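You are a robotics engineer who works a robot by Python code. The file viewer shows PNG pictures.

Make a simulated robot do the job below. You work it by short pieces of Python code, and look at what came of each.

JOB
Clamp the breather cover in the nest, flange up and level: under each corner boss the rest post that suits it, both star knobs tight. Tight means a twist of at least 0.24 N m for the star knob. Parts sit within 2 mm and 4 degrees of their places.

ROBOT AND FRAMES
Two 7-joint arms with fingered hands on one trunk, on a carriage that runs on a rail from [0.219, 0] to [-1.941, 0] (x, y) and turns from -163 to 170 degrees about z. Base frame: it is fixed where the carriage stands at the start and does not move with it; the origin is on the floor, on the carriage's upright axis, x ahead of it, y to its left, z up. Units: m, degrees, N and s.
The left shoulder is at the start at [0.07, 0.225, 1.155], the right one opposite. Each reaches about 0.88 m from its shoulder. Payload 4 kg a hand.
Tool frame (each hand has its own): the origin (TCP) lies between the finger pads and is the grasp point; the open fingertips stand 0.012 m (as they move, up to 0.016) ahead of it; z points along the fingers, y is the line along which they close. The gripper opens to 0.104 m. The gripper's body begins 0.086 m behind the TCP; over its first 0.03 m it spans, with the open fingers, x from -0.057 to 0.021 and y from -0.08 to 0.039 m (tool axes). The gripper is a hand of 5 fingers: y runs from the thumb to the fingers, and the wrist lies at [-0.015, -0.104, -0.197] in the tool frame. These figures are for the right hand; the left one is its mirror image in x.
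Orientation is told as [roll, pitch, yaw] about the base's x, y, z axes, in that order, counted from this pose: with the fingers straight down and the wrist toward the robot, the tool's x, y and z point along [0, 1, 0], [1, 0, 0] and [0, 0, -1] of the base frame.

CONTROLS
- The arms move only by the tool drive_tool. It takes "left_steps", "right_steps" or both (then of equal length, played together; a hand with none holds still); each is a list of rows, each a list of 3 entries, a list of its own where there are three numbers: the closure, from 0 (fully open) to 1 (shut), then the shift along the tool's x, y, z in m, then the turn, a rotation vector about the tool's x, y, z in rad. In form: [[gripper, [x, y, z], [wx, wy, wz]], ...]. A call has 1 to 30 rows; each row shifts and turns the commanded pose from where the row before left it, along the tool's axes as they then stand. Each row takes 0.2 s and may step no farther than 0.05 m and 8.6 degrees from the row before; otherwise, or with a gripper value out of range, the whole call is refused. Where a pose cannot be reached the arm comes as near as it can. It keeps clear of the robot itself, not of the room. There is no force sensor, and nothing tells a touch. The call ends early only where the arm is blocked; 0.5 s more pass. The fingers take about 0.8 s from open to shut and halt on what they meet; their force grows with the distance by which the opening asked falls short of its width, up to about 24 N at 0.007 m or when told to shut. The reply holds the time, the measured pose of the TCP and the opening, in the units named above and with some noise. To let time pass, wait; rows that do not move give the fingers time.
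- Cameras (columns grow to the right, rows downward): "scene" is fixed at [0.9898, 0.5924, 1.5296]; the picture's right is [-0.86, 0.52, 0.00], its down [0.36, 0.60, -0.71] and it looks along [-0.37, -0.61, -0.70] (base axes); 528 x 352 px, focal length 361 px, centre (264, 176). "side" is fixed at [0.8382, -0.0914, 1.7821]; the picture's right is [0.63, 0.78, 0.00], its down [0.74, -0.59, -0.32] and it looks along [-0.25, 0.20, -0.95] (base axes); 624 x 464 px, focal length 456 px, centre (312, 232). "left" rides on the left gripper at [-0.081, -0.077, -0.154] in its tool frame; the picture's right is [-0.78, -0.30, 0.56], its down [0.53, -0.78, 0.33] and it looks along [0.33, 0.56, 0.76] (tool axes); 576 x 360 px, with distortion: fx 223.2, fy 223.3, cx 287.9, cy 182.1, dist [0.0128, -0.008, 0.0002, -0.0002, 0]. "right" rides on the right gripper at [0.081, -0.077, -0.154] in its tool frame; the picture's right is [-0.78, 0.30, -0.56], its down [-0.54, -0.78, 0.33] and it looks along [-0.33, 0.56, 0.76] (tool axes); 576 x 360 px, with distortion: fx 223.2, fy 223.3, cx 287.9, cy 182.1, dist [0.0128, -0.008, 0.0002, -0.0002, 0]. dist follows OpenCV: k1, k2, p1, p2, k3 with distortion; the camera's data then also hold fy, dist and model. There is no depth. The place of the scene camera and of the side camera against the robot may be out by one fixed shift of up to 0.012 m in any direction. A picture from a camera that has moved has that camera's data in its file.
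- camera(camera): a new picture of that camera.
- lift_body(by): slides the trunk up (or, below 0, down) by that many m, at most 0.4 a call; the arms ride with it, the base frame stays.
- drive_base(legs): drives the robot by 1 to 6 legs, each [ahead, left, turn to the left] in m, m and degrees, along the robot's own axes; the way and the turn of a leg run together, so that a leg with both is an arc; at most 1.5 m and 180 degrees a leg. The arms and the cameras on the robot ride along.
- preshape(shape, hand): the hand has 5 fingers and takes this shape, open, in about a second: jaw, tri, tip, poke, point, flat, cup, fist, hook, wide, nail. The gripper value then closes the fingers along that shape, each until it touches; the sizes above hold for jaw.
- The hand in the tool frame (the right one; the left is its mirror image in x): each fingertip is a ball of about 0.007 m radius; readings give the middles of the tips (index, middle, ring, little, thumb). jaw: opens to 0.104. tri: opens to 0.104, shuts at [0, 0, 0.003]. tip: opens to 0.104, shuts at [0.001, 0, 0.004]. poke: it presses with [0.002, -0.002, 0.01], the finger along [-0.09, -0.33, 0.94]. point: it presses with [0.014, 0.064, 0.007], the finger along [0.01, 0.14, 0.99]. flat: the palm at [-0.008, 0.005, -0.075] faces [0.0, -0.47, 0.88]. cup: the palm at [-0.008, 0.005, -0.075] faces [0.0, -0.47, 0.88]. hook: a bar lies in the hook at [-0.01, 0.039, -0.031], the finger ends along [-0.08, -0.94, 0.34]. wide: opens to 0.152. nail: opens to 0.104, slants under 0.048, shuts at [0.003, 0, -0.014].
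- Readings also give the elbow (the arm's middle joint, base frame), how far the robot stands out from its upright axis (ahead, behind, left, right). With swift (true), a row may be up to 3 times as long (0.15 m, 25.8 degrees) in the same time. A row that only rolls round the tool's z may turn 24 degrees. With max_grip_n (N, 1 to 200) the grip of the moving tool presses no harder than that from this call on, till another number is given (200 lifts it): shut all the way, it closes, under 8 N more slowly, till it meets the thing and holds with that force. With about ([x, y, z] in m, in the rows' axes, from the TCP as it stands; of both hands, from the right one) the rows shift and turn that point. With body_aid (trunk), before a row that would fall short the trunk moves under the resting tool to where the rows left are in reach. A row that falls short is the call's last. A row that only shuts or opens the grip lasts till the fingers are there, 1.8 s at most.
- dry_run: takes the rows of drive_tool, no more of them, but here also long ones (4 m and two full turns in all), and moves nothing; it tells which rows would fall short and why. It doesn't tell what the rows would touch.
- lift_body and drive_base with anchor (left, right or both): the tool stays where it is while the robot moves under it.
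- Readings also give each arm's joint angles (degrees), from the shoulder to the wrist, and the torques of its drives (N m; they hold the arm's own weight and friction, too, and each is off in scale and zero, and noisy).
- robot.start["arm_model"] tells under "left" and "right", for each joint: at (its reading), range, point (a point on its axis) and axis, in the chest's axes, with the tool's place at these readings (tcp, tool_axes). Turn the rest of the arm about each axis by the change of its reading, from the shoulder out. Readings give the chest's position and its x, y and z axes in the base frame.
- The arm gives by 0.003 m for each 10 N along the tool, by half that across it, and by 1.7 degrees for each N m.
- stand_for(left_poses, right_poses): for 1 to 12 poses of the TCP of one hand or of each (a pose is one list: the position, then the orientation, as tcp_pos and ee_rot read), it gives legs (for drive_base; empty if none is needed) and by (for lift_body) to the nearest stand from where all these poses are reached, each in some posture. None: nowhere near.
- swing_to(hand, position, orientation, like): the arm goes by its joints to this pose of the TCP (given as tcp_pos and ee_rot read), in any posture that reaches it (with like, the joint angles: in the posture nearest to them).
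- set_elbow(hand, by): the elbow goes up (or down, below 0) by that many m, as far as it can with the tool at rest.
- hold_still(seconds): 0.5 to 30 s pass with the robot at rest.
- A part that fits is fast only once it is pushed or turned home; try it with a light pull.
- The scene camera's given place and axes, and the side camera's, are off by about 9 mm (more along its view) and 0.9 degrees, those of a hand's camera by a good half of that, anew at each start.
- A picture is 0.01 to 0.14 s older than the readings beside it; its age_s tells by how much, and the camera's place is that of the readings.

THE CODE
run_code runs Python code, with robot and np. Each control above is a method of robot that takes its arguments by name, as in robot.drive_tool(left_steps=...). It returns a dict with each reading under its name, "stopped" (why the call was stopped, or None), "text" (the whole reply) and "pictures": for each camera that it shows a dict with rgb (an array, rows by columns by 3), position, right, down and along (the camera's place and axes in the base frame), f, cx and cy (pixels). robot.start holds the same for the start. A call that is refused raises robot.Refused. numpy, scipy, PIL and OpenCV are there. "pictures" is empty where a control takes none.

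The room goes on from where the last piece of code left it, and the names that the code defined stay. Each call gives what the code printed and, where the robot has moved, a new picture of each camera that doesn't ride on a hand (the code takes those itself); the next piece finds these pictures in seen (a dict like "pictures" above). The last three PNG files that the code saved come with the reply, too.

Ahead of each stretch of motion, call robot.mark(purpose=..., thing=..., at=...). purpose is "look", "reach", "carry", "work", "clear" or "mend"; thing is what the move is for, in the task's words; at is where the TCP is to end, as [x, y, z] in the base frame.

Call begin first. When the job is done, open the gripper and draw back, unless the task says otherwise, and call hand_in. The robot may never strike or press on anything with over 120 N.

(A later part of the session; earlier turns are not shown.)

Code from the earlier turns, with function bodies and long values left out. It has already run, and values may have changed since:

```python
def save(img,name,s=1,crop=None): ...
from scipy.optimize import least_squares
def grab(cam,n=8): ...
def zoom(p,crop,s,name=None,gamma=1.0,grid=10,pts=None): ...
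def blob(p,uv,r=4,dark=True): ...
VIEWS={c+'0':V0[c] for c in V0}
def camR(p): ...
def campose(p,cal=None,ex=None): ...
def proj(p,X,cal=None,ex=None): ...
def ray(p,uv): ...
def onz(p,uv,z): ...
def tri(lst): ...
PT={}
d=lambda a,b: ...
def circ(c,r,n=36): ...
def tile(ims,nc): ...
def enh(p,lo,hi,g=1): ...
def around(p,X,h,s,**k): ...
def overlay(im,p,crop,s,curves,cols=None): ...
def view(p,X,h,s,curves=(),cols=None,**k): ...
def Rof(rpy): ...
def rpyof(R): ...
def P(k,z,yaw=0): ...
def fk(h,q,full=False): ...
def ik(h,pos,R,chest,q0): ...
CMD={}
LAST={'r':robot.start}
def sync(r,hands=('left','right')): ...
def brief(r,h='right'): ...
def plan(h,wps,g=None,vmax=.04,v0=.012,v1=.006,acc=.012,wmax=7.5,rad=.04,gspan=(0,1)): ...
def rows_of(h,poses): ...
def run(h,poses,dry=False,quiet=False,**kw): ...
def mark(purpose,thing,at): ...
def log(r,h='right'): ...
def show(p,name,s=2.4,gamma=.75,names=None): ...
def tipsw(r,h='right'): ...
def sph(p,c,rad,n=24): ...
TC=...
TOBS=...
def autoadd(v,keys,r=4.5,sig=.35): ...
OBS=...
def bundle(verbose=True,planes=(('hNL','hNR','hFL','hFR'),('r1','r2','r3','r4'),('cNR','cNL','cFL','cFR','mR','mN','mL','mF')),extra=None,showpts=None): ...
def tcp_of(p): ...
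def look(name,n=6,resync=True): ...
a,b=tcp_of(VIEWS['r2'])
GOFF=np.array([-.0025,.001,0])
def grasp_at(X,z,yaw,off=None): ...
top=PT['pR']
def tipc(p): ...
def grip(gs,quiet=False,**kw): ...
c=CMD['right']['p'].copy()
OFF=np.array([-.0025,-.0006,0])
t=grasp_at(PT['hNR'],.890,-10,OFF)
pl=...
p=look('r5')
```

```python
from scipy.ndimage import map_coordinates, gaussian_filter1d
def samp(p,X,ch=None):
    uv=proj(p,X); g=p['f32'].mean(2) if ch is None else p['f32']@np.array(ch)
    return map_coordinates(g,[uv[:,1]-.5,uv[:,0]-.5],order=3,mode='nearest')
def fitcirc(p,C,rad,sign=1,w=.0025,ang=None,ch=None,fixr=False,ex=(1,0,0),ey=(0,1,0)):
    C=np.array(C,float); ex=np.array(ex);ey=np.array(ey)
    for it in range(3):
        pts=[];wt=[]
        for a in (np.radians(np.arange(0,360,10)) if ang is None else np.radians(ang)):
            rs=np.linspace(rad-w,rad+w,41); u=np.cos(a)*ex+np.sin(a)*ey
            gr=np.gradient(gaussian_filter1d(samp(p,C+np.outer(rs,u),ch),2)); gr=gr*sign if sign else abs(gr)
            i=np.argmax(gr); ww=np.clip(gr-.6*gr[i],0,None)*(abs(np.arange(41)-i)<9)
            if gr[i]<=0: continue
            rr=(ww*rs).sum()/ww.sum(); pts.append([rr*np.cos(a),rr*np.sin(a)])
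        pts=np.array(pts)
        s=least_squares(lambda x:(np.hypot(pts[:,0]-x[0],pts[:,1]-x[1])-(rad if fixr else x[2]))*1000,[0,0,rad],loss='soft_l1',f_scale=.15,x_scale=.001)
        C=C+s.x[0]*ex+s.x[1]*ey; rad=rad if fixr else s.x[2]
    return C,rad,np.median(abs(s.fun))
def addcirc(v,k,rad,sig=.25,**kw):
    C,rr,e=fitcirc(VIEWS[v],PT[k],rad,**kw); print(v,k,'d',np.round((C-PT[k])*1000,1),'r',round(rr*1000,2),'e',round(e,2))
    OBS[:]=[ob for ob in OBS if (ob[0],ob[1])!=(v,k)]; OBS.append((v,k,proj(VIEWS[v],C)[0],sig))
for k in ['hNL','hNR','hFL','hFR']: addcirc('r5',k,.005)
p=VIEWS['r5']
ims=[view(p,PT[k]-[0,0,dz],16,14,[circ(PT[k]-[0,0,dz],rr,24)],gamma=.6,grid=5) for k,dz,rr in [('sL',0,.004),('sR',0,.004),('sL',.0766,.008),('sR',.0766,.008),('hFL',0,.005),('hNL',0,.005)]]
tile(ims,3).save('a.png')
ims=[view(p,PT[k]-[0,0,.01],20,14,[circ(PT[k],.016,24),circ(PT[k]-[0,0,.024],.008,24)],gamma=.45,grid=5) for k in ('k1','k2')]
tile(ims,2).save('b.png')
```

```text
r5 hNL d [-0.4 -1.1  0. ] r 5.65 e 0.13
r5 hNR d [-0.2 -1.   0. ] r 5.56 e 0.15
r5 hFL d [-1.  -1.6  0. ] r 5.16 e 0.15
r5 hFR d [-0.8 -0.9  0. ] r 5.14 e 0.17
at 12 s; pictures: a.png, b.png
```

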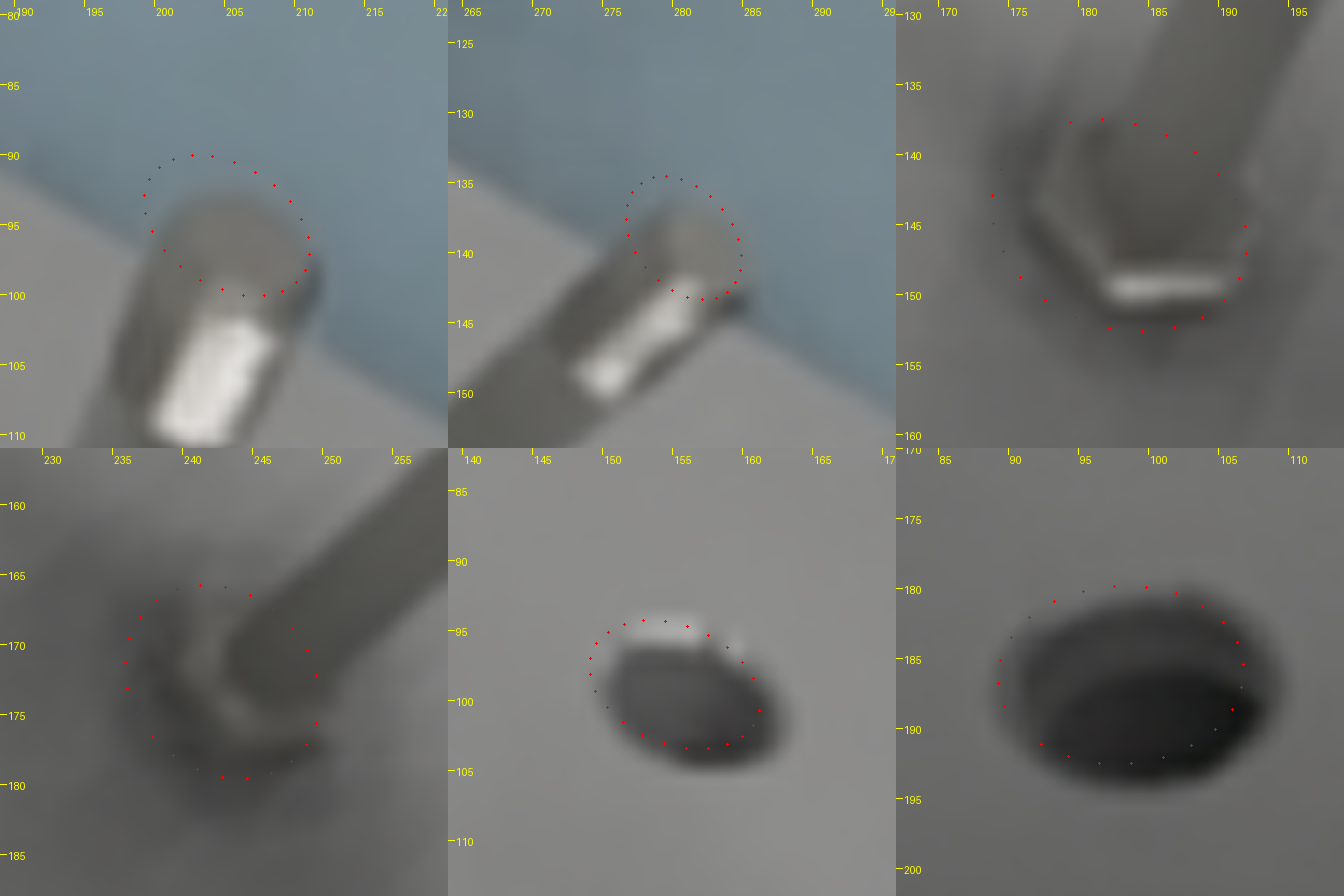

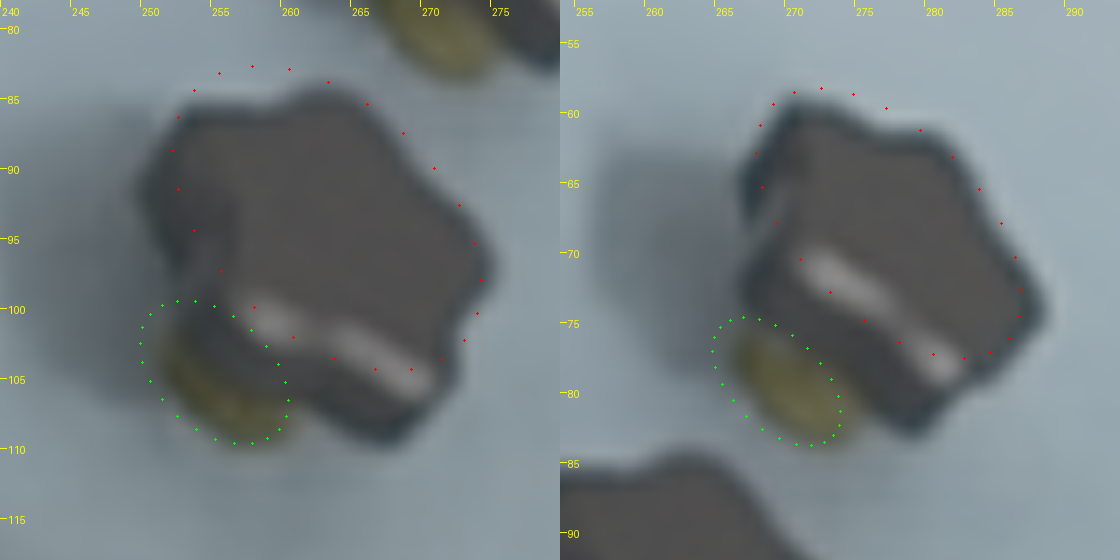

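```python
OBS[:]=[ob for ob in OBS if (ob[0],ob[1])!=('r5','hFL')]
OBS+=[('r5','hFL',(155.8,99.5),.4),('r5','sL',(206,97.4),.6),('r5','sR',(281.4,140.2),.6),('r5','k1',(264.3,94.4),.7),('r5','k2',(278.6,68.8),.7)]
rr=VIEWS['r3']['read']
TOBS+=[(np.array(rr['right_fingertips'][i]),uv,.7) for i,uv in ((0,(292.1,200.4)),(1,(306.2,208.7)),(2,(321.8,216.2)))]
bundle(showpts=['pR','hNR','hFR','hNL','hFL','sL','sR','k1','k2'])
print(d('hNL','hNR'),d('hFL','hFR'),d('hNL','hFL'),d('hNR','hFR'),d('sL','sR'))
# post circles in r3 (standing) and r5 (held)
p=VIEWS['r3']; top=PT['pR']
RED=(1,-.5,-.5)
C,rr_,e=fitcirc(p,top-[0,0,.001],.0075,sign=0,w=.0012,ang=np.arange(-130,30,10)); print('cap',C,rr_,e)
for z in (.828,.830,.832,.834):
    C,rr_,e=fitcirc(p,[top[0],top[1],z],.0088,sign=-1,w=.002,ang=np.arange(60,240,10),ch=RED); print('bottom',np.round(C,4),rr_,e)
```

```text
cost 29.8 204
scene [-8.   1.9 17.4] [-0.5  -0.13  0.44]
side [-3.3 -6.  -3.4] [ 0.05  0.1  -0.31]
left [-0.2  2.  -0.4] [-0.15 -0.11  0.05]
right [-3.  -3.8 -0.3] [ 0.15 -0.01 -0.21]
 ex left0 [-0.1  0.   0.1] [ 0.01  0.01 -0.  ]
 ex right0 [-0.1 -0.2  0.1] [-0.05  0.02  0.02]
 ex left1 [ 0.1 -0.  -0.1] [-0.01 -0.    0.  ]
 ex right1 [ 0.1  0.1 -0.1] [ 0.01 -0.02 -0.03]
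 ex r2 [-0.  -0.1  0. ] [-0.01  0.    0.01]
 ex r3 [-0. -0. -0.] [ 0.    0.01 -0.  ]
 ex r5 [0.1 0.2 0. ] [ 0.03 -0.01  0.  ]
hFL [0.7474 0.0064 0.8358] [0.8 0.8 1.4]
hFR [ 0.7475 -0.1356  0.8358] [0.9 0.9 1.4]
hNL [0.6515 0.0058 0.8358] [0.7 0.8 1.4]
hNR [ 0.6518 -0.1358  0.8358] [0.8 1.  1.4]
k1 [ 0.8287 -0.0895  0.8438] [1.  1.  1.7]
k2 [ 0.8915 -0.0979  0.8434] [1.1 1.  1.6]
pR [0.9171 0.0408 0.8646] [1.  0.8 1.6]
sL [ 0.714  -0.0326  0.9118] [0.9 0.8 1.5]
sR [ 0.7138 -0.0962  0.9123] [1.  0.9 1.6]
r2 {'k2': [0.0, -1.3]}
tips {0: [-0.2, -0.9], 2: [-0.4, 0.8], 5: [-0.8, 0.7]}
141.6 142.0 95.9 95.6 63.6
cap [0.91628121 0.04069456 0.86358639] 0.008297379796746423 0.16512097747055454
bottom [0.9181 0.0392 0.828 ] 0.008301790974364735 0.10376881961707013
bottom [0.9171 0.04   0.83  ] 0.00822801810917694 0.10492478880199957
bottom [0.9161 0.0408 0.832 ] 0.008129248006076013 0.09936779617720093
bottom [0.9151 0.0417 0.834 ] 0.008034747364543921 0.10055559001572334
at 12 s; pictures: none, as the robot has not moved
```

```python
CH={'R':(1,-.5,-.5),'Y':(.5,.5,-1),'B':(-.7,-.3,1),'G':(-.6,1,-.4)}
def totool(p,X): return p['Rt'].T@(np.array(X)-p['tcp'])
def fromtool(p,x): return p['tcp']+p['Rt']@np.array(x)
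def postfit(p,ztop,zbot,col,c0=(-.0025,0),angb=np.arange(20,130,8),name=None):
    """in tool frame; angles from tool x toward tool y"""
    ex,ey=p['Rt'][:,0],p['Rt'][:,1]
    B,rb,e=fitcirc(p,fromtool(p,[*c0,zbot]),.0082,sign=-1,w=.0022,ang=angb,ch=CH[col],fixr=True,ex=ex,ey=ey)
    T,rt,e2=fitcirc(p,fromtool(p,[*c0,ztop+.003]),.0082,sign=1,w=.0022,ang=np.arange(-100,40,10),ch=CH[col],fixr=False,ex=ex,ey=ey) if False else (None,0,0)
    return totool(p,B),e
p3=VIEWS['r3'];p5=VIEWS['r5']
zt=totool(p3,PT['pR'])[2]; zb=p3['tcp'][2]-.8315
print('top in r3',totool(p3,PT['pR']),zb)
for p in (p3,VIEWS['r4'],p5):
    print(postfit(p,zt,zb,'R',angb=np.arange(-70,50,8)))
def postcurves(p,T,B,zpin=.0115):
    ax=(B-T)/np.linalg.norm(B-T)
    def cc(c,r): 
        th=np.linspace(0,2*np.pi,30,endpoint=False); return np.array([fromtool(p,c+r*np.array([np.cos(a),np.sin(a),0])) for a in th])
    return [cc(T,.0065),cc(T+ax*.003,.0085),cc(B,.0082),cc(B+ax*zpin,.004)]
T3=totool(p3,PT['pR']); B3=np.array([T3[0],T3[1],zb])
T5=T3+[0,-.0018,0];B5=B3+[0,-.002,0]
ims=[view(p,fromtool(p,[0,0,.012]),26,13,postcurves(p,T,B),gamma=.6,grid=5) for p,T,B in ((p3,T3,B3),(p5,T5,B5))]
tile(ims,2).save('a.png')
print('hole in tool',totool(p5,PT['hNR']))
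```

```text
top in r3 [-0.00284063  0.00075033 -0.0081931 ] 0.024890647674111865
(array([-2.85414003e-03, -5.64709628e-05,  2.48906477e-02]), np.float64(0.10831960065886548))
(array([-0.0037189 , -0.0011025 ,  0.02489065]), np.float64(0.028386888298013307))
(array([-0.00373009, -0.00137931,  0.02489065]), np.float64(0.07921367034485587))
hole in tool [-0.00241878 -0.00118297  0.05417362]
at 12 s; pictures: a.png
```

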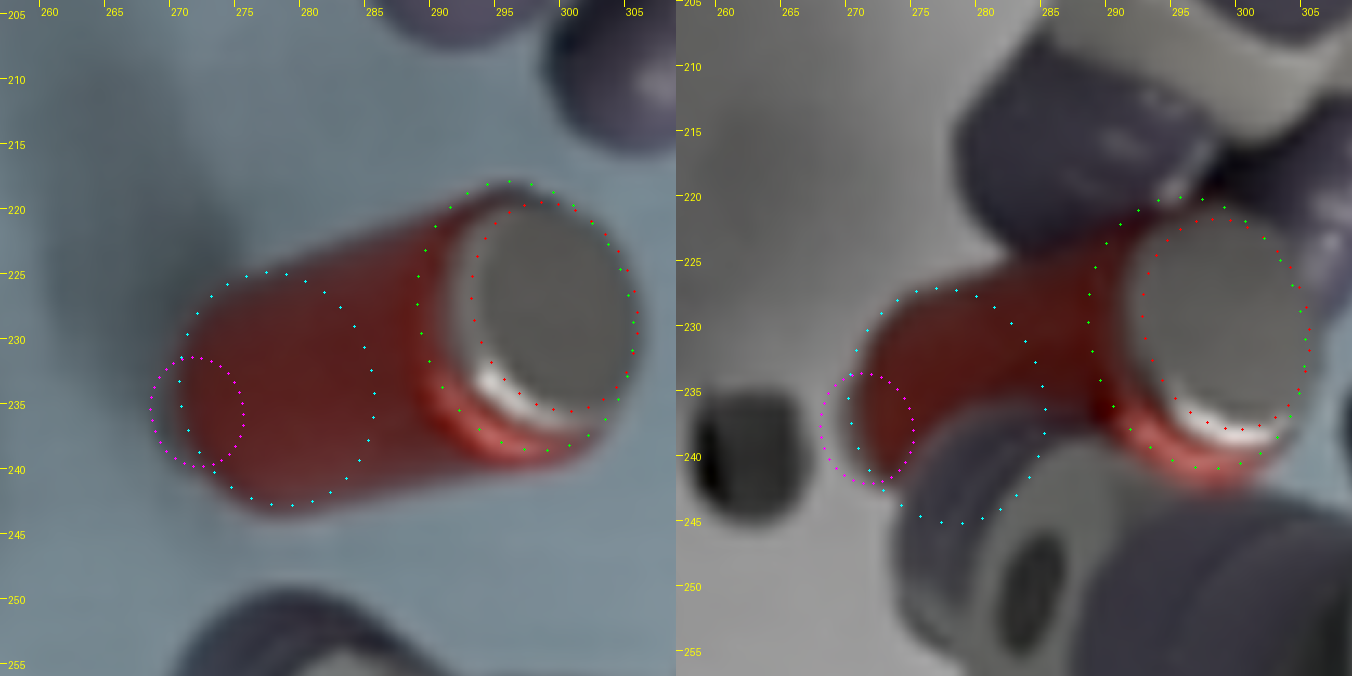

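```python
OFF=np.array([-.0035,-.001,0])
t=grasp_at(PT['hNR'],.8612,-10,OFF)
up=lambda t,dz: np.array(t)+[0,0,dz]
r=run('right',plan('right',[(up(t,.016),[0,0,-10]),(t,None)],vmax=.006,v0=.005,v1=.003,acc=.002,rad=.004))
p=look('r6',resync=False)
view(p,fromtool(p,[0,0,.012]),36,13,postcurves(p,T5,B5)+[circ(PT['hNR'],.0056,24)],gamma=.6,grid=5).save('a.png')
print(postfit(p,zt,zb,'R',angb=np.arange(-70,50,8)),totool(p,PT['hNR']))
```

```text
t 13.3 stopped None tcp [0.6528, -0.1327, 0.8617] [0.2, -0.2, -10.2] gap 0.0098 cmd [ 0.6534 -0.1325  0.8612] [  0.   0. -10.]
 q [65.7, 43.6, -82.6, 128.1, -147.1, 94.3, -89.3] tq [18.51, 2.35, 6.24, 2.94, -1.05, -0.12, -0.28] elbow [0.4888, -0.4432, 1.0483] chest [0.1801, 0.0002, 1.1521]
 tips [[0.0059, 0.0079, 0.0043], [-0.0108, 0.0112, 0.0032], [-0.0275, 0.0034, -0.0005], [-0.0431, 0.0071, -0.0117], [0.0002, -0.0161, 0.0021]]
r6 tcp(cam) [ 0.6547 -0.1305  0.8627] [  0.2   -0.37 -10.25] minus cmd [1.3 2.  1.5]
(array([-0.00400371, -0.00130233,  0.02489065]), np.float64(0.08598899318191383)) [-0.0057929  -0.00206377  0.02687214]
at 13 s; pictures: scene, side, a.png
```

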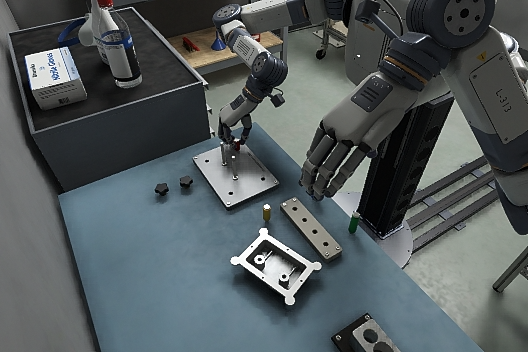

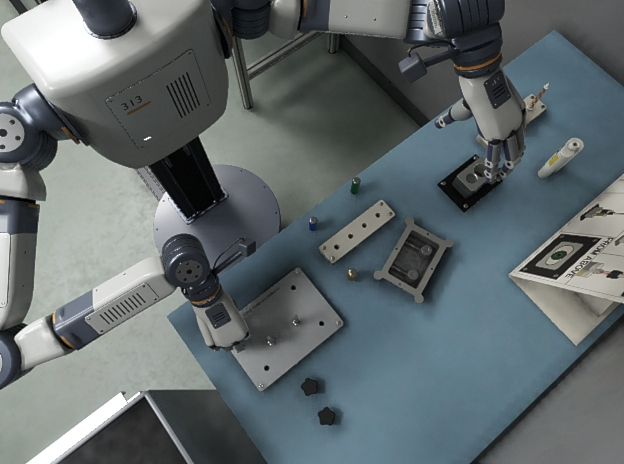

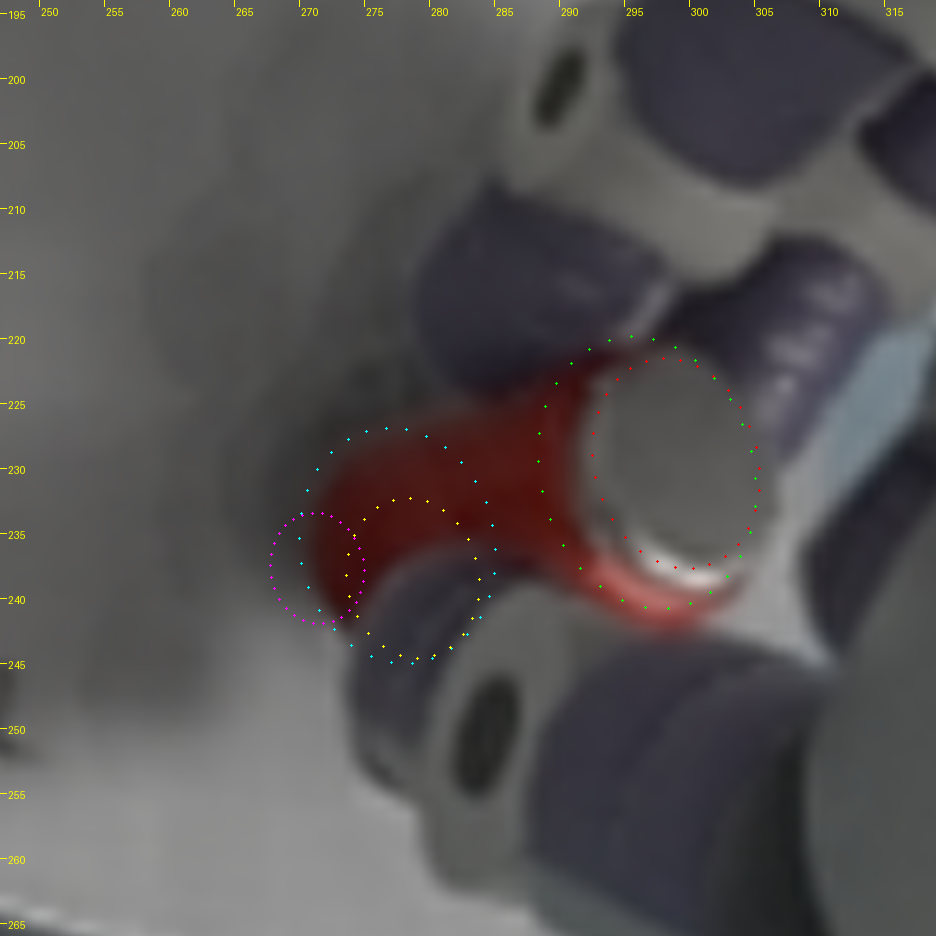

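```python
for k in ['hNL','hFR','hFL']:
    C,rr_,e=fitcirc(p,PT[k],.0055); print(k,np.round((C-PT[k])*1000,1),rr_,e)
show(p,'a.png',names=[k for k in PT if k!='pR'])
s=grab('scene',6); view(s,PT['hNR']+[0,0,.02],22,20,[circ(PT['hNR'],.0085,24),circ(PT['hNR']+[0,0,.033],.0065,24)],gamma=.7,grid=5).save('b.png')
```

```text
hNL [0.9 1.  0. ] 0.005597245349921012 0.21021492680607007
hFR [0.8 0.8 0. ] 0.005133272747634038 0.07877989730292051
hFL [0.6 0.3 0. ] 0.005258501369294904 0.19981044027814546
at 13 s; pictures: a.png, b.png
```

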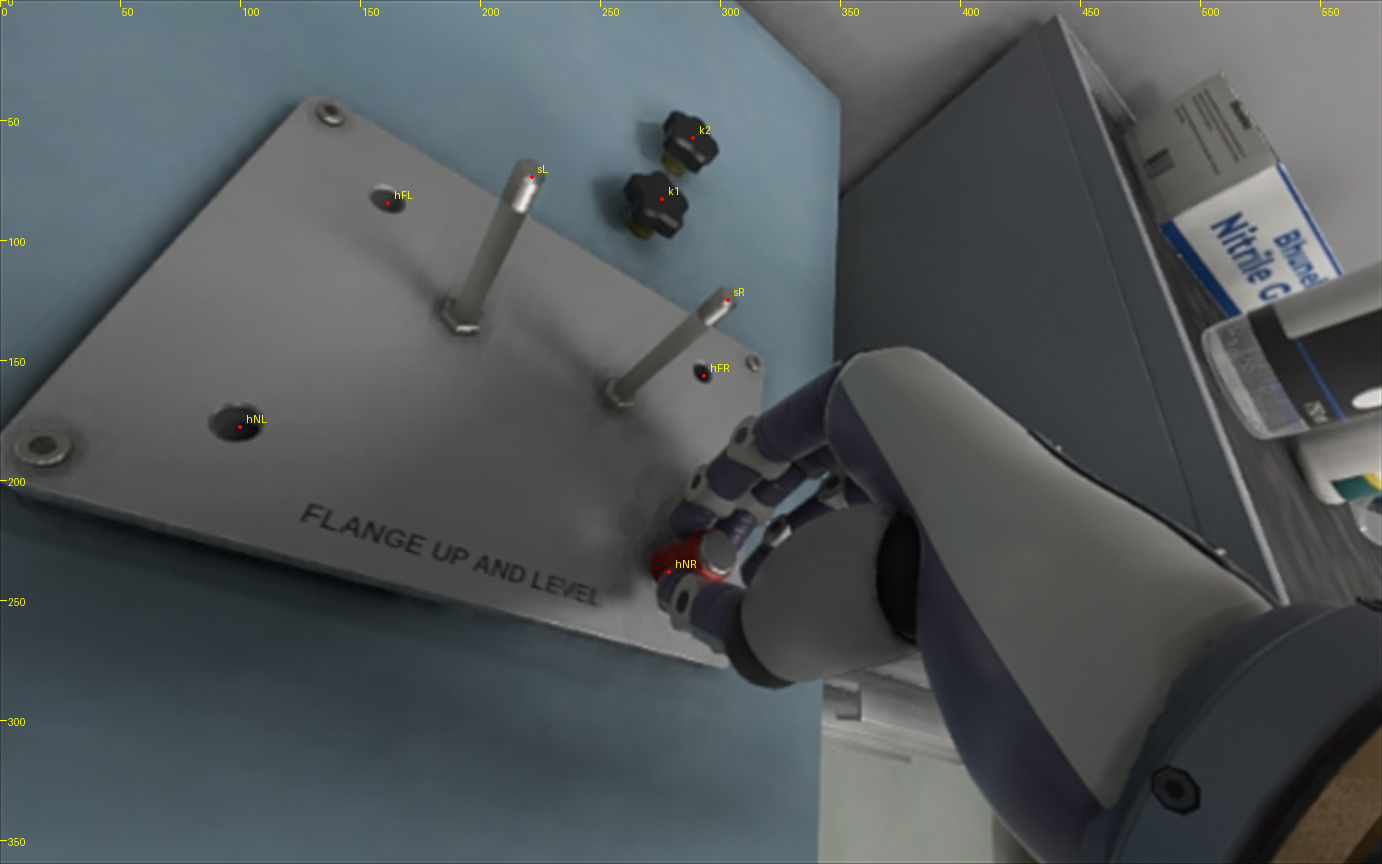

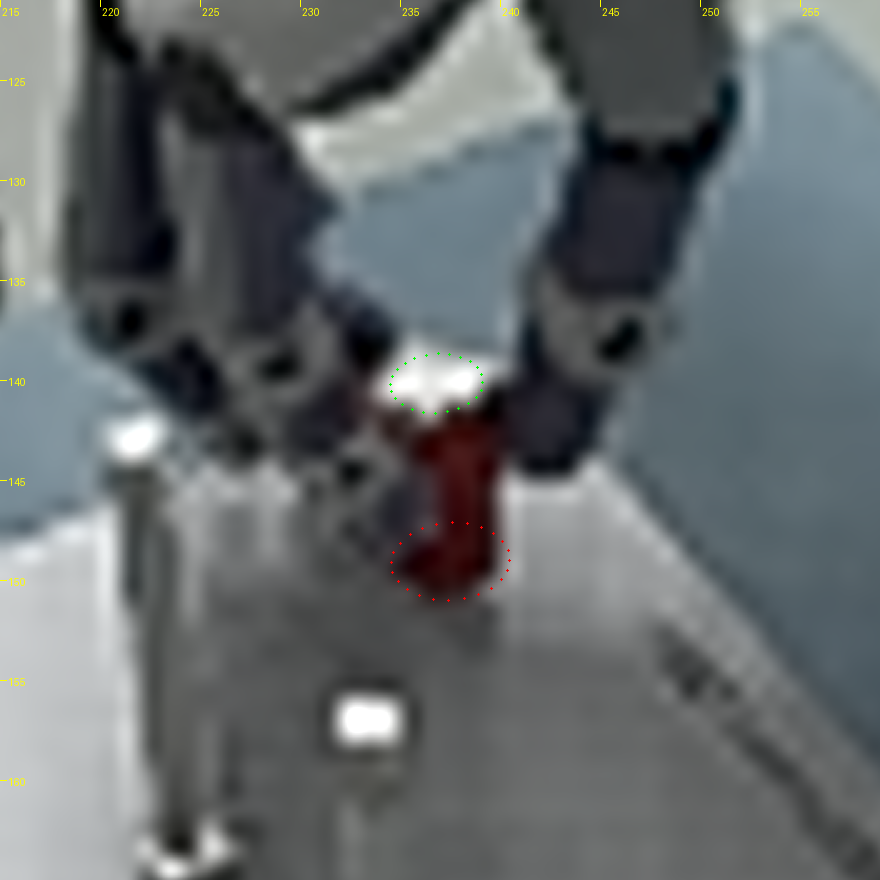

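```python
for v in VIEWS: VIEWS[v]['sp']=.0008
c=CMD['right']['p'].copy()
mark('clear','red rest post',up(c,.05))
grip([.66],quiet=True)
t=grasp_at(PT['pY'],.915,0,np.array([-.003,0,0]))
mark('reach','yellow rest post',[t[0],t[1],.864])
pl=plan('right',[([c[0],c[1],.955],None),([t[0],t[1]-.02,.955],[0,0,0]),(t,None)],g=.6,vmax=.045,v0=.01,rad=.04)
r=run('right',pl)
p=look('r7',resync=False); show(p,'a.png',names=[k for k in PT if k!='pR'])
top=PT['pY']
view(p,top-[0,0,.015],24,18,[circ(top,.0065,24),circ(top-[0,0,.003],.0085,24),circ([top[0],top[1],.8315],.0082,24)],gamma=.6,grid=5).save('b.png')
```

```text
t 17.3 stopped None tcp [0.7097, 0.1216, 0.9163] [0.1, -0.1, 0.0] gap 0.0411 cmd [0.7092 0.1212 0.915 ] [0. 0. 0.]
 q [80.6, 1.6, -87.3, 92.3, -136.5, 92.4, -91.3] tq [23.68, -1.31, 7.15, 2.78, -0.96, 0.05, -0.22] elbow [0.587, -0.2122, 1.1006] chest [0.182, -0.0003, 1.1547]
 tips [[0.0065, 0.028, 0.0036], [-0.0114, 0.0278, 0.004], [-0.0268, 0.0292, 0.0004], [-0.0417, 0.0303, -0.012], [-0.0001, -0.0277, 0.0029]]
r7 tcp(cam) [0.7093 0.1243 0.9155] [ 0.24 -0.16  0.08] minus cmd [0.  3.1 0.5]
at 17 s; pictures: scene, side, a.png, b.png
```

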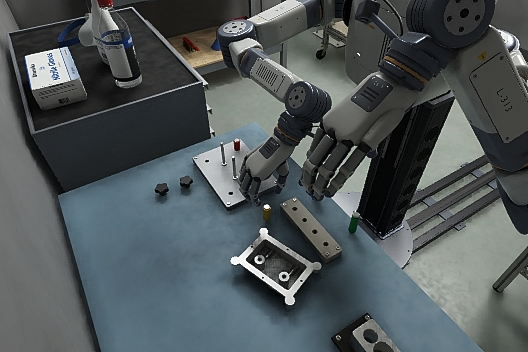

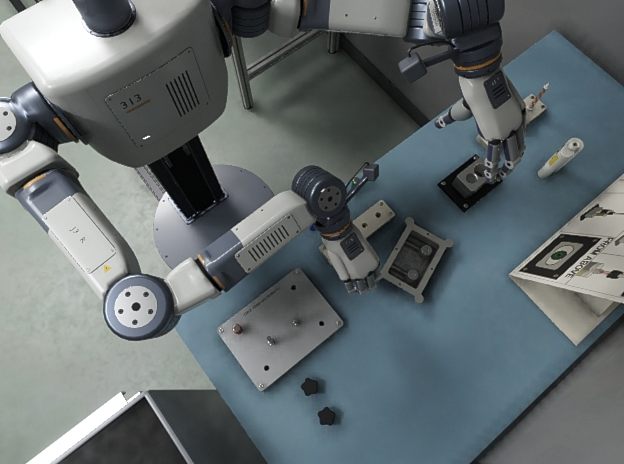

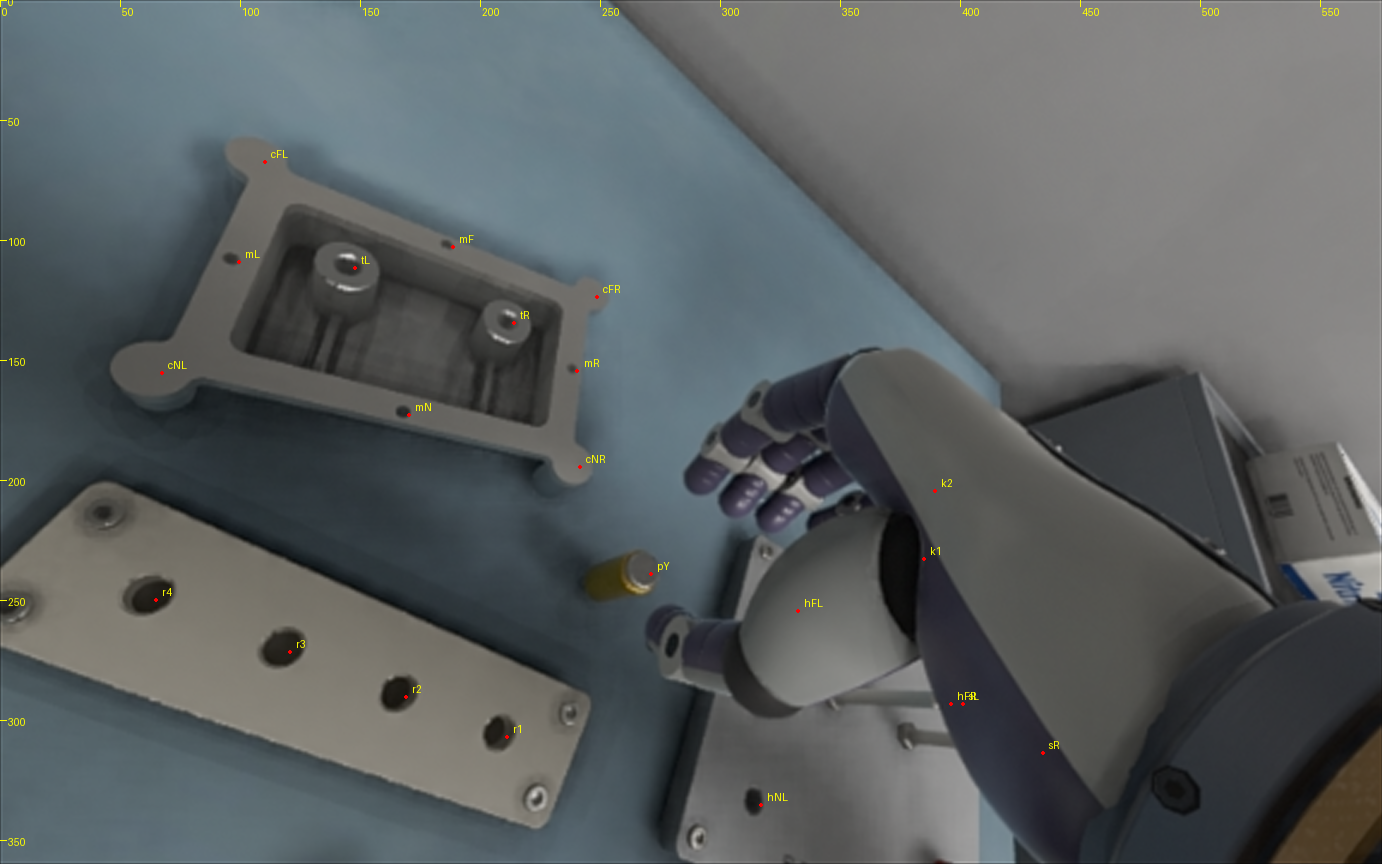

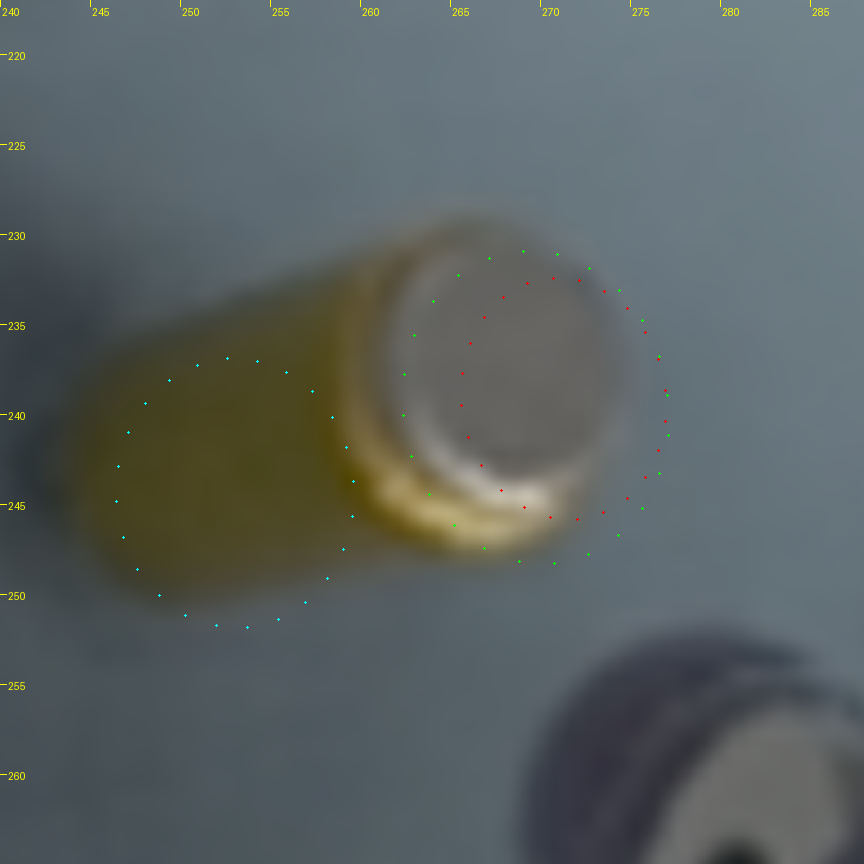

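```python
def fuse(p,cmd,read,w=.5):
    a,b=tcp_of(dict(p,position=p.setdefault('pos0',p['position'].copy())))
    t=w*np.array(cmd)+(1-w)*(.55*np.array(read['right_tcp_pos'])+.45*a)
    p['tcp']=t;p['Rt']=b;p['position']=t+b@TC['position'];p['sp']=.0005
    return a
dz=np.array([0,.0003,.0005])
for v,cmd in (('r2',(0.9185,0.0394,0.9244)),('r3',(0.9165,0.0429,0.8564)),('r4',(0.9165,0.0429,0.8564)),('r5',(0.6537,-0.1335,0.89)),('r6',(0.6534,-0.1325,0.8612)),('r7',CMD['right']['p'])):
    fuse(VIEWS[v],np.array(cmd)+dz,VIEWS[v]['read'])
CMD['right']['p']=CMD['right']['p']+dz; CMD['right']['R']=Rof([.14,-.18,0])
def look(name,n=6,w=.5):
    p=grab('right',n); VIEWS[name]=p; p['read']=LAST['r']; a=fuse(p,CMD['right']['p'],LAST['r'],w)
    print(name,'tcp',np.round(p['tcp'],4),np.round(rpyof(p['Rt']),2),'cam-cmd',np.round((a-CMD['right']['p'])*1000,1),'read-cmd',np.round((np.array(LAST['r']['right_tcp_pos'])-CMD['right']['p'])*1000,1))
    return p
for k in ['hNL','hFR']: addcirc('r6',k,.0055)
for k in ['r1','r2','r3','r4','hNL']: addcirc('r7',k,.0055,.35,w=.003)
for k in ['mL','mN','mR','mF']: addcirc('r7',k,.002,.3,w=.002)
p=VIEWS['r7']
ims=[view(p,PT[k]-[0,0,dz_],22,10,[circ(PT[k],rr_,24)],gamma=.6,grid=5) for k,dz_,rr_ in [('cNL',0.005,.01),('cNR',0.01,.01),('cFL',0,.01),('cFR',0,.01),('tL',0.003,.005),('tR',0.003,.005)]]
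tile(ims,3).save('a.png')
```

```text
r6 hNL d [-0.6 -0.5  0. ] r 5.61 e 0.2
r6 hFR d [-1.1 -0.2  0. ] r 5.11 e 0.08
r7 r1 d [0.4 0.8 0. ] r 5.94 e 0.14
r7 r2 d [0.5 0.3 0. ] r 5.87 e 0.07
r7 r3 d [0.6 0.4 0. ] r 5.86 e 0.13
r7 r4 d [0.5 0.3 0. ] r 5.73 e 0.08
r7 hNL d [0.4 2.2 0. ] r 5.43 e 0.17
r7 mL d [-0.4  0.3  0. ] r 2.29 e 0.06
r7 mN d [-0.   0.3  0. ] r 2.49 e 0.03
r7 mR d [-0.2  0.8  0. ] r 2.3 e 0.07
r7 mF d [-0.4  0.4  0. ] r 2.29 e 0.09
at 17 s; pictures: a.png
```

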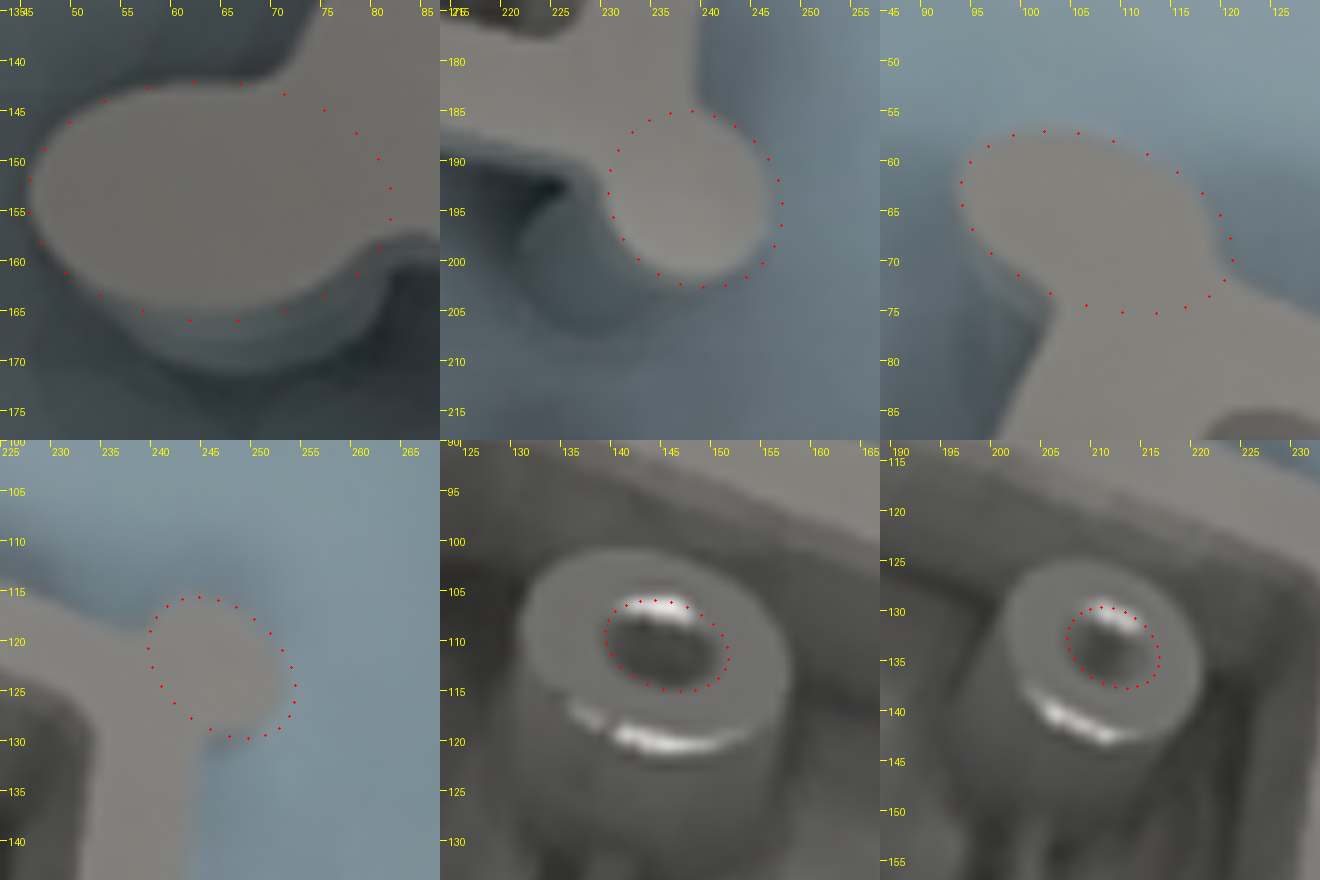

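```python
OBS+=[('r7','cNL',(63.3,153.4),.6),('r7','cNR',(238.3,193.3),.4),('r7','cFL',(106,65.5),.7),('r7','cFR',(246,122.5),.5),('r7','tL',(145,110.3),.4),('r7','tR',(211,133.7),.4),('r7','pY',(268.5,237.2),.4)]
bundle(showpts=['pY','pB','pG','hNR','hFR','hNL','hFL','sL','sR','tL','tR','cNL','cNR','cFL','cFR'])
p=VIEWS['r7']
ims=[view(enh(p,10,140,.7),PT[k]-[0,0,.008],26,12,[circ(PT[k]-[0,0,z],.0095-z*.02,30) for z in (0,.004,.013,.022,.031)],grid=5) for k in ('cNL','cNR')]
top=PT['pY']
ims.append(view(p,top-[0,0,.015],26,12,[circ(top,.0065,24),circ(top-[0,0,.003],.0085,24),circ([top[0],top[1],.8315],.0082,24)],gamma=.6,grid=5))
tile(ims,2).save('a.png')
```

```text
cost 37.4 240
scene [-8.9  3.4 16.1] [-0.45 -0.11  0.52]
side [-2.6 -6.8 -4.6] [-0.03  0.08 -0.21]
left [-0.7  2.   0.3] [-0.1  -0.07  0.08]
right [-3.4 -4.2 -0.2] [ 0.05  0.11 -0.18]
 ex left0 [-0.3  0.2  0.1] [ 0.01  0.01 -0.01]
 ex right0 [-0.4 -0.2  0.2] [-0.02  0.01  0.04]
 ex left1 [ 0.2 -0.1 -0.2] [-0.01 -0.01  0.01]
 ex right1 [0.3 0.1 0.1] [ 0.01 -0.02 -0.01]
 ex r2 [-0.  -0.2  0. ] [-0.02 -0.    0.01]
 ex r3 [-0.2  0.2 -0.2] [0.02 0.02 0.  ]
 ex r5 [ 0.1  0.  -0.4] [ 0.02  0.02 -0.01]
 ex r6 [0.2 0.2 0.1] [ 0.01 -0.02  0.02]
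 ex r7 [-0.  -0.2  0.4] [-0.04 -0.02 -0.05]
cFL [0.7864 0.328  0.8508] [1.1 0.9 1.4]
cFR [0.8353 0.1941 0.8508] [0.9 0.8 1.4]
cNL [0.6961 0.2949 0.8508] [0.9 0.9 1.4]
cNR [0.7448 0.161  0.8508] [0.9 0.8 1.4]
hFL [0.748  0.0061 0.8347] [0.8 0.8 1.4]
hFR [ 0.7478 -0.1364  0.8347] [0.8 0.9 1.3]
hNL [0.6519 0.0057 0.8347] [0.7 0.8 1.4]
hNR [ 0.652  -0.1364  0.8347] [0.7 1.  1.4]
pB [0.5718 0.1247 0.8809] [0.9 1.  2. ]
pG [0.5605 0.2535 0.8893] [0.9 1.  2. ]
pY [0.7101 0.1183 0.8716] [0.8 0.8 1.5]
sL [ 0.7144 -0.0328  0.911 ] [0.9 0.8 1.4]
sR [ 0.7142 -0.0966  0.9116] [1.  1.  1.5]
tL [0.768  0.2793 0.8514] [1.  0.9 1.7]
tR [0.7898 0.2193 0.851 ] [1.  0.8 1.6]
r2 {'k2': [-0.1, -1.4]}
tips {0: [-0.2, -0.9], 2: [-0.4, 0.7], 5: [-0.8, 0.7]}
at 17 s; pictures: a.png
```

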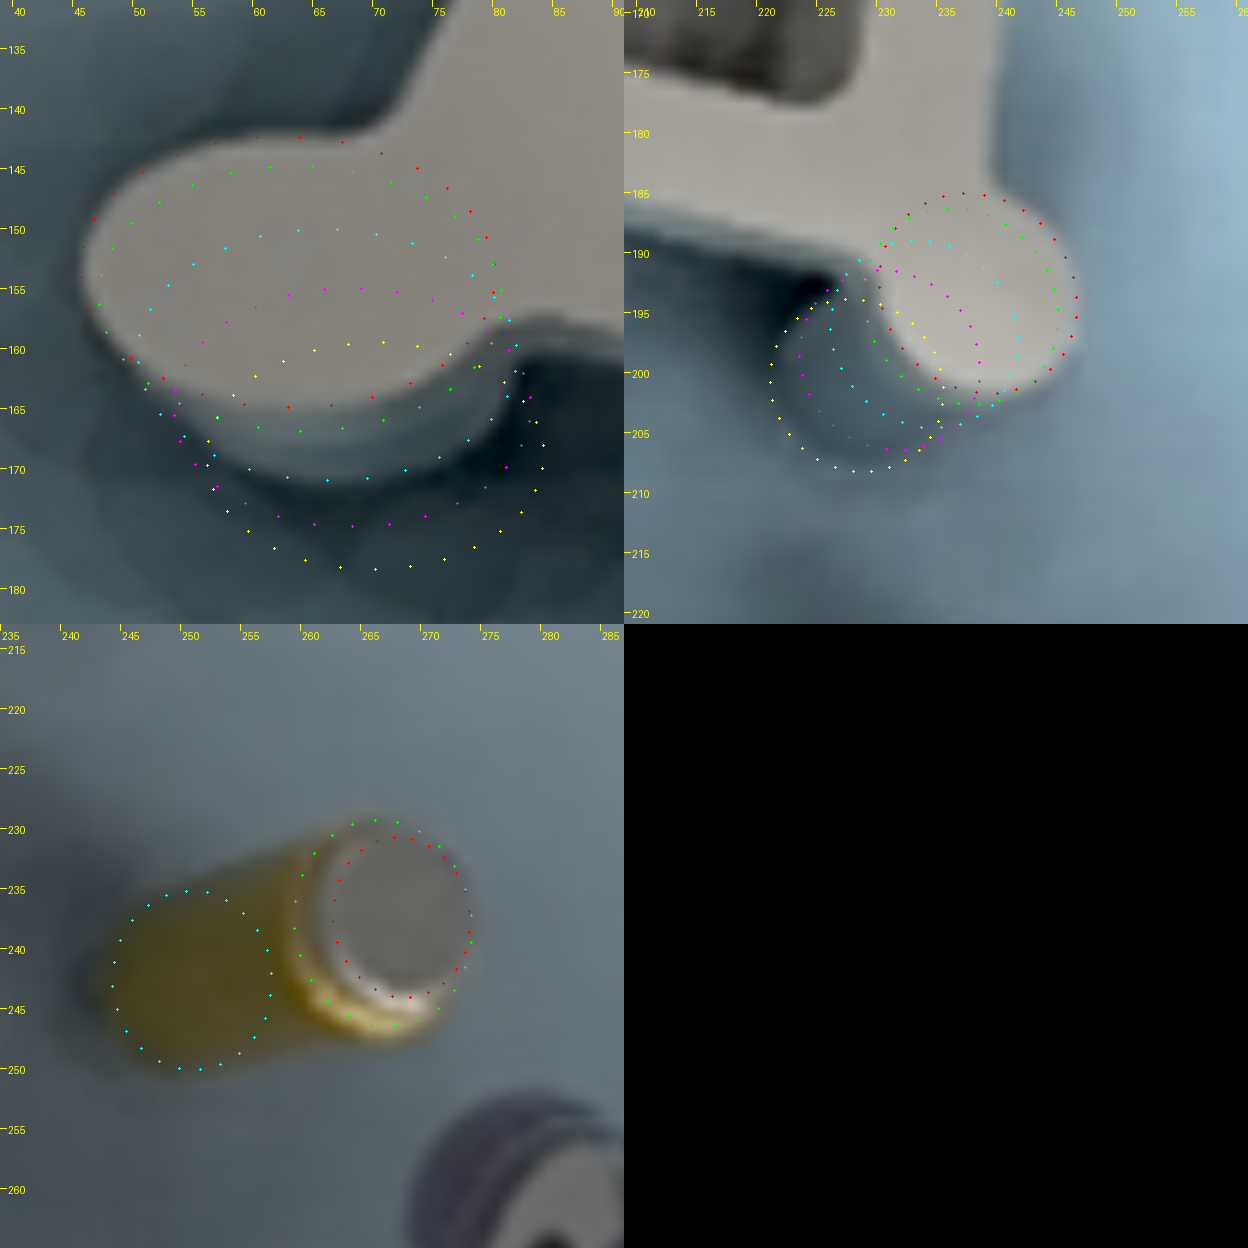

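```python
GOFF=np.array([-.0033,-.0007,0])
def pickpost(k,yaw,tag):
    top=PT[k]; t=grasp_at(top,top[2]-.0085,yaw)
    run('right',plan('right',[(up(t,.025),[0,0,yaw]),(t,None)],g=.66,vmax=.022,v0=.012,v1=.006,acc=.008,rad=.01),quiet=True)
    p=look(tag+'a'); T=totool(p,top); zb=p['tcp'][2]-.8305
    B,e=postfit(p,T[2],zb,k[1],angb=np.arange(-70,50,8)); print('top',np.round(T,4),'bottom',np.round(B,4),e)
    view(p,fromtool(p,[0,0,.012]),36,13,postcurves(p,T,np.array([T[0],T[1],zb])),gamma=.6,grid=5).save('a.png')
    return T,B
T0,B0=pickpost('pY',0,'y')
if np.linalg.norm(B0[:2]-GOFF[:2])<.002:
    r=grip([1.0],max_grip_n=7)
    p=look('yb'); print(postfit(p,T0[2],B0[2],'Y',angb=np.arange(-70,50,8)))
    view(p,fromtool(p,[0,0,.012]),36,13,postcurves(p,T0,np.array([T0[0],T0[1],B0[2]])),gamma=.6,grid=5).save('b.png')
```

```text
ya tcp [0.7107 0.1212 0.8634] [ 0.15 -0.14  0.04] cam-cmd [-0.5  0.3  1.1] read-cmd [-0.1 -1.8  0.4]
top [-0.0028 -0.0005 -0.0081] bottom [-0.0027 -0.0013  0.0329] 0.09623407399528272
t 20.3 stopped None tcp [0.7107, 0.1197, 0.8639] [0.2, -0.1, 0.0] gap 0.0077 cmd [0.7108 0.1216 0.8631] [0. 0. 0.]
 q [76.7, 1.6, -91.8, 90.4, -140.5, 87.8, -89.3] tq [23.31, -1.76, 6.92, 2.16, -0.81, -0.02, -0.21] elbow [0.5822, -0.2136, 1.0777] chest [0.182, -0.0004, 1.1547]
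 tips [[0.0066, 0.0101, 0.0044], [-0.0113, 0.01, 0.0047], [-0.0271, 0.0037, 0.0006], [-0.041, 0.0054, -0.0121], [-0.0005, -0.0146, 0.0024]]
yb tcp [0.7107 0.1211 0.8636] [ 0.15 -0.16  0.03] cam-cmd [-0.5  0.2  1.5] read-cmd [-0.1 -1.9  0.8]
(array([-0.0030371 , -0.00091861,  0.03292946]), np.float64(0.06575895751619563))
at 20 s; pictures: scene, side, a.png, b.png
```

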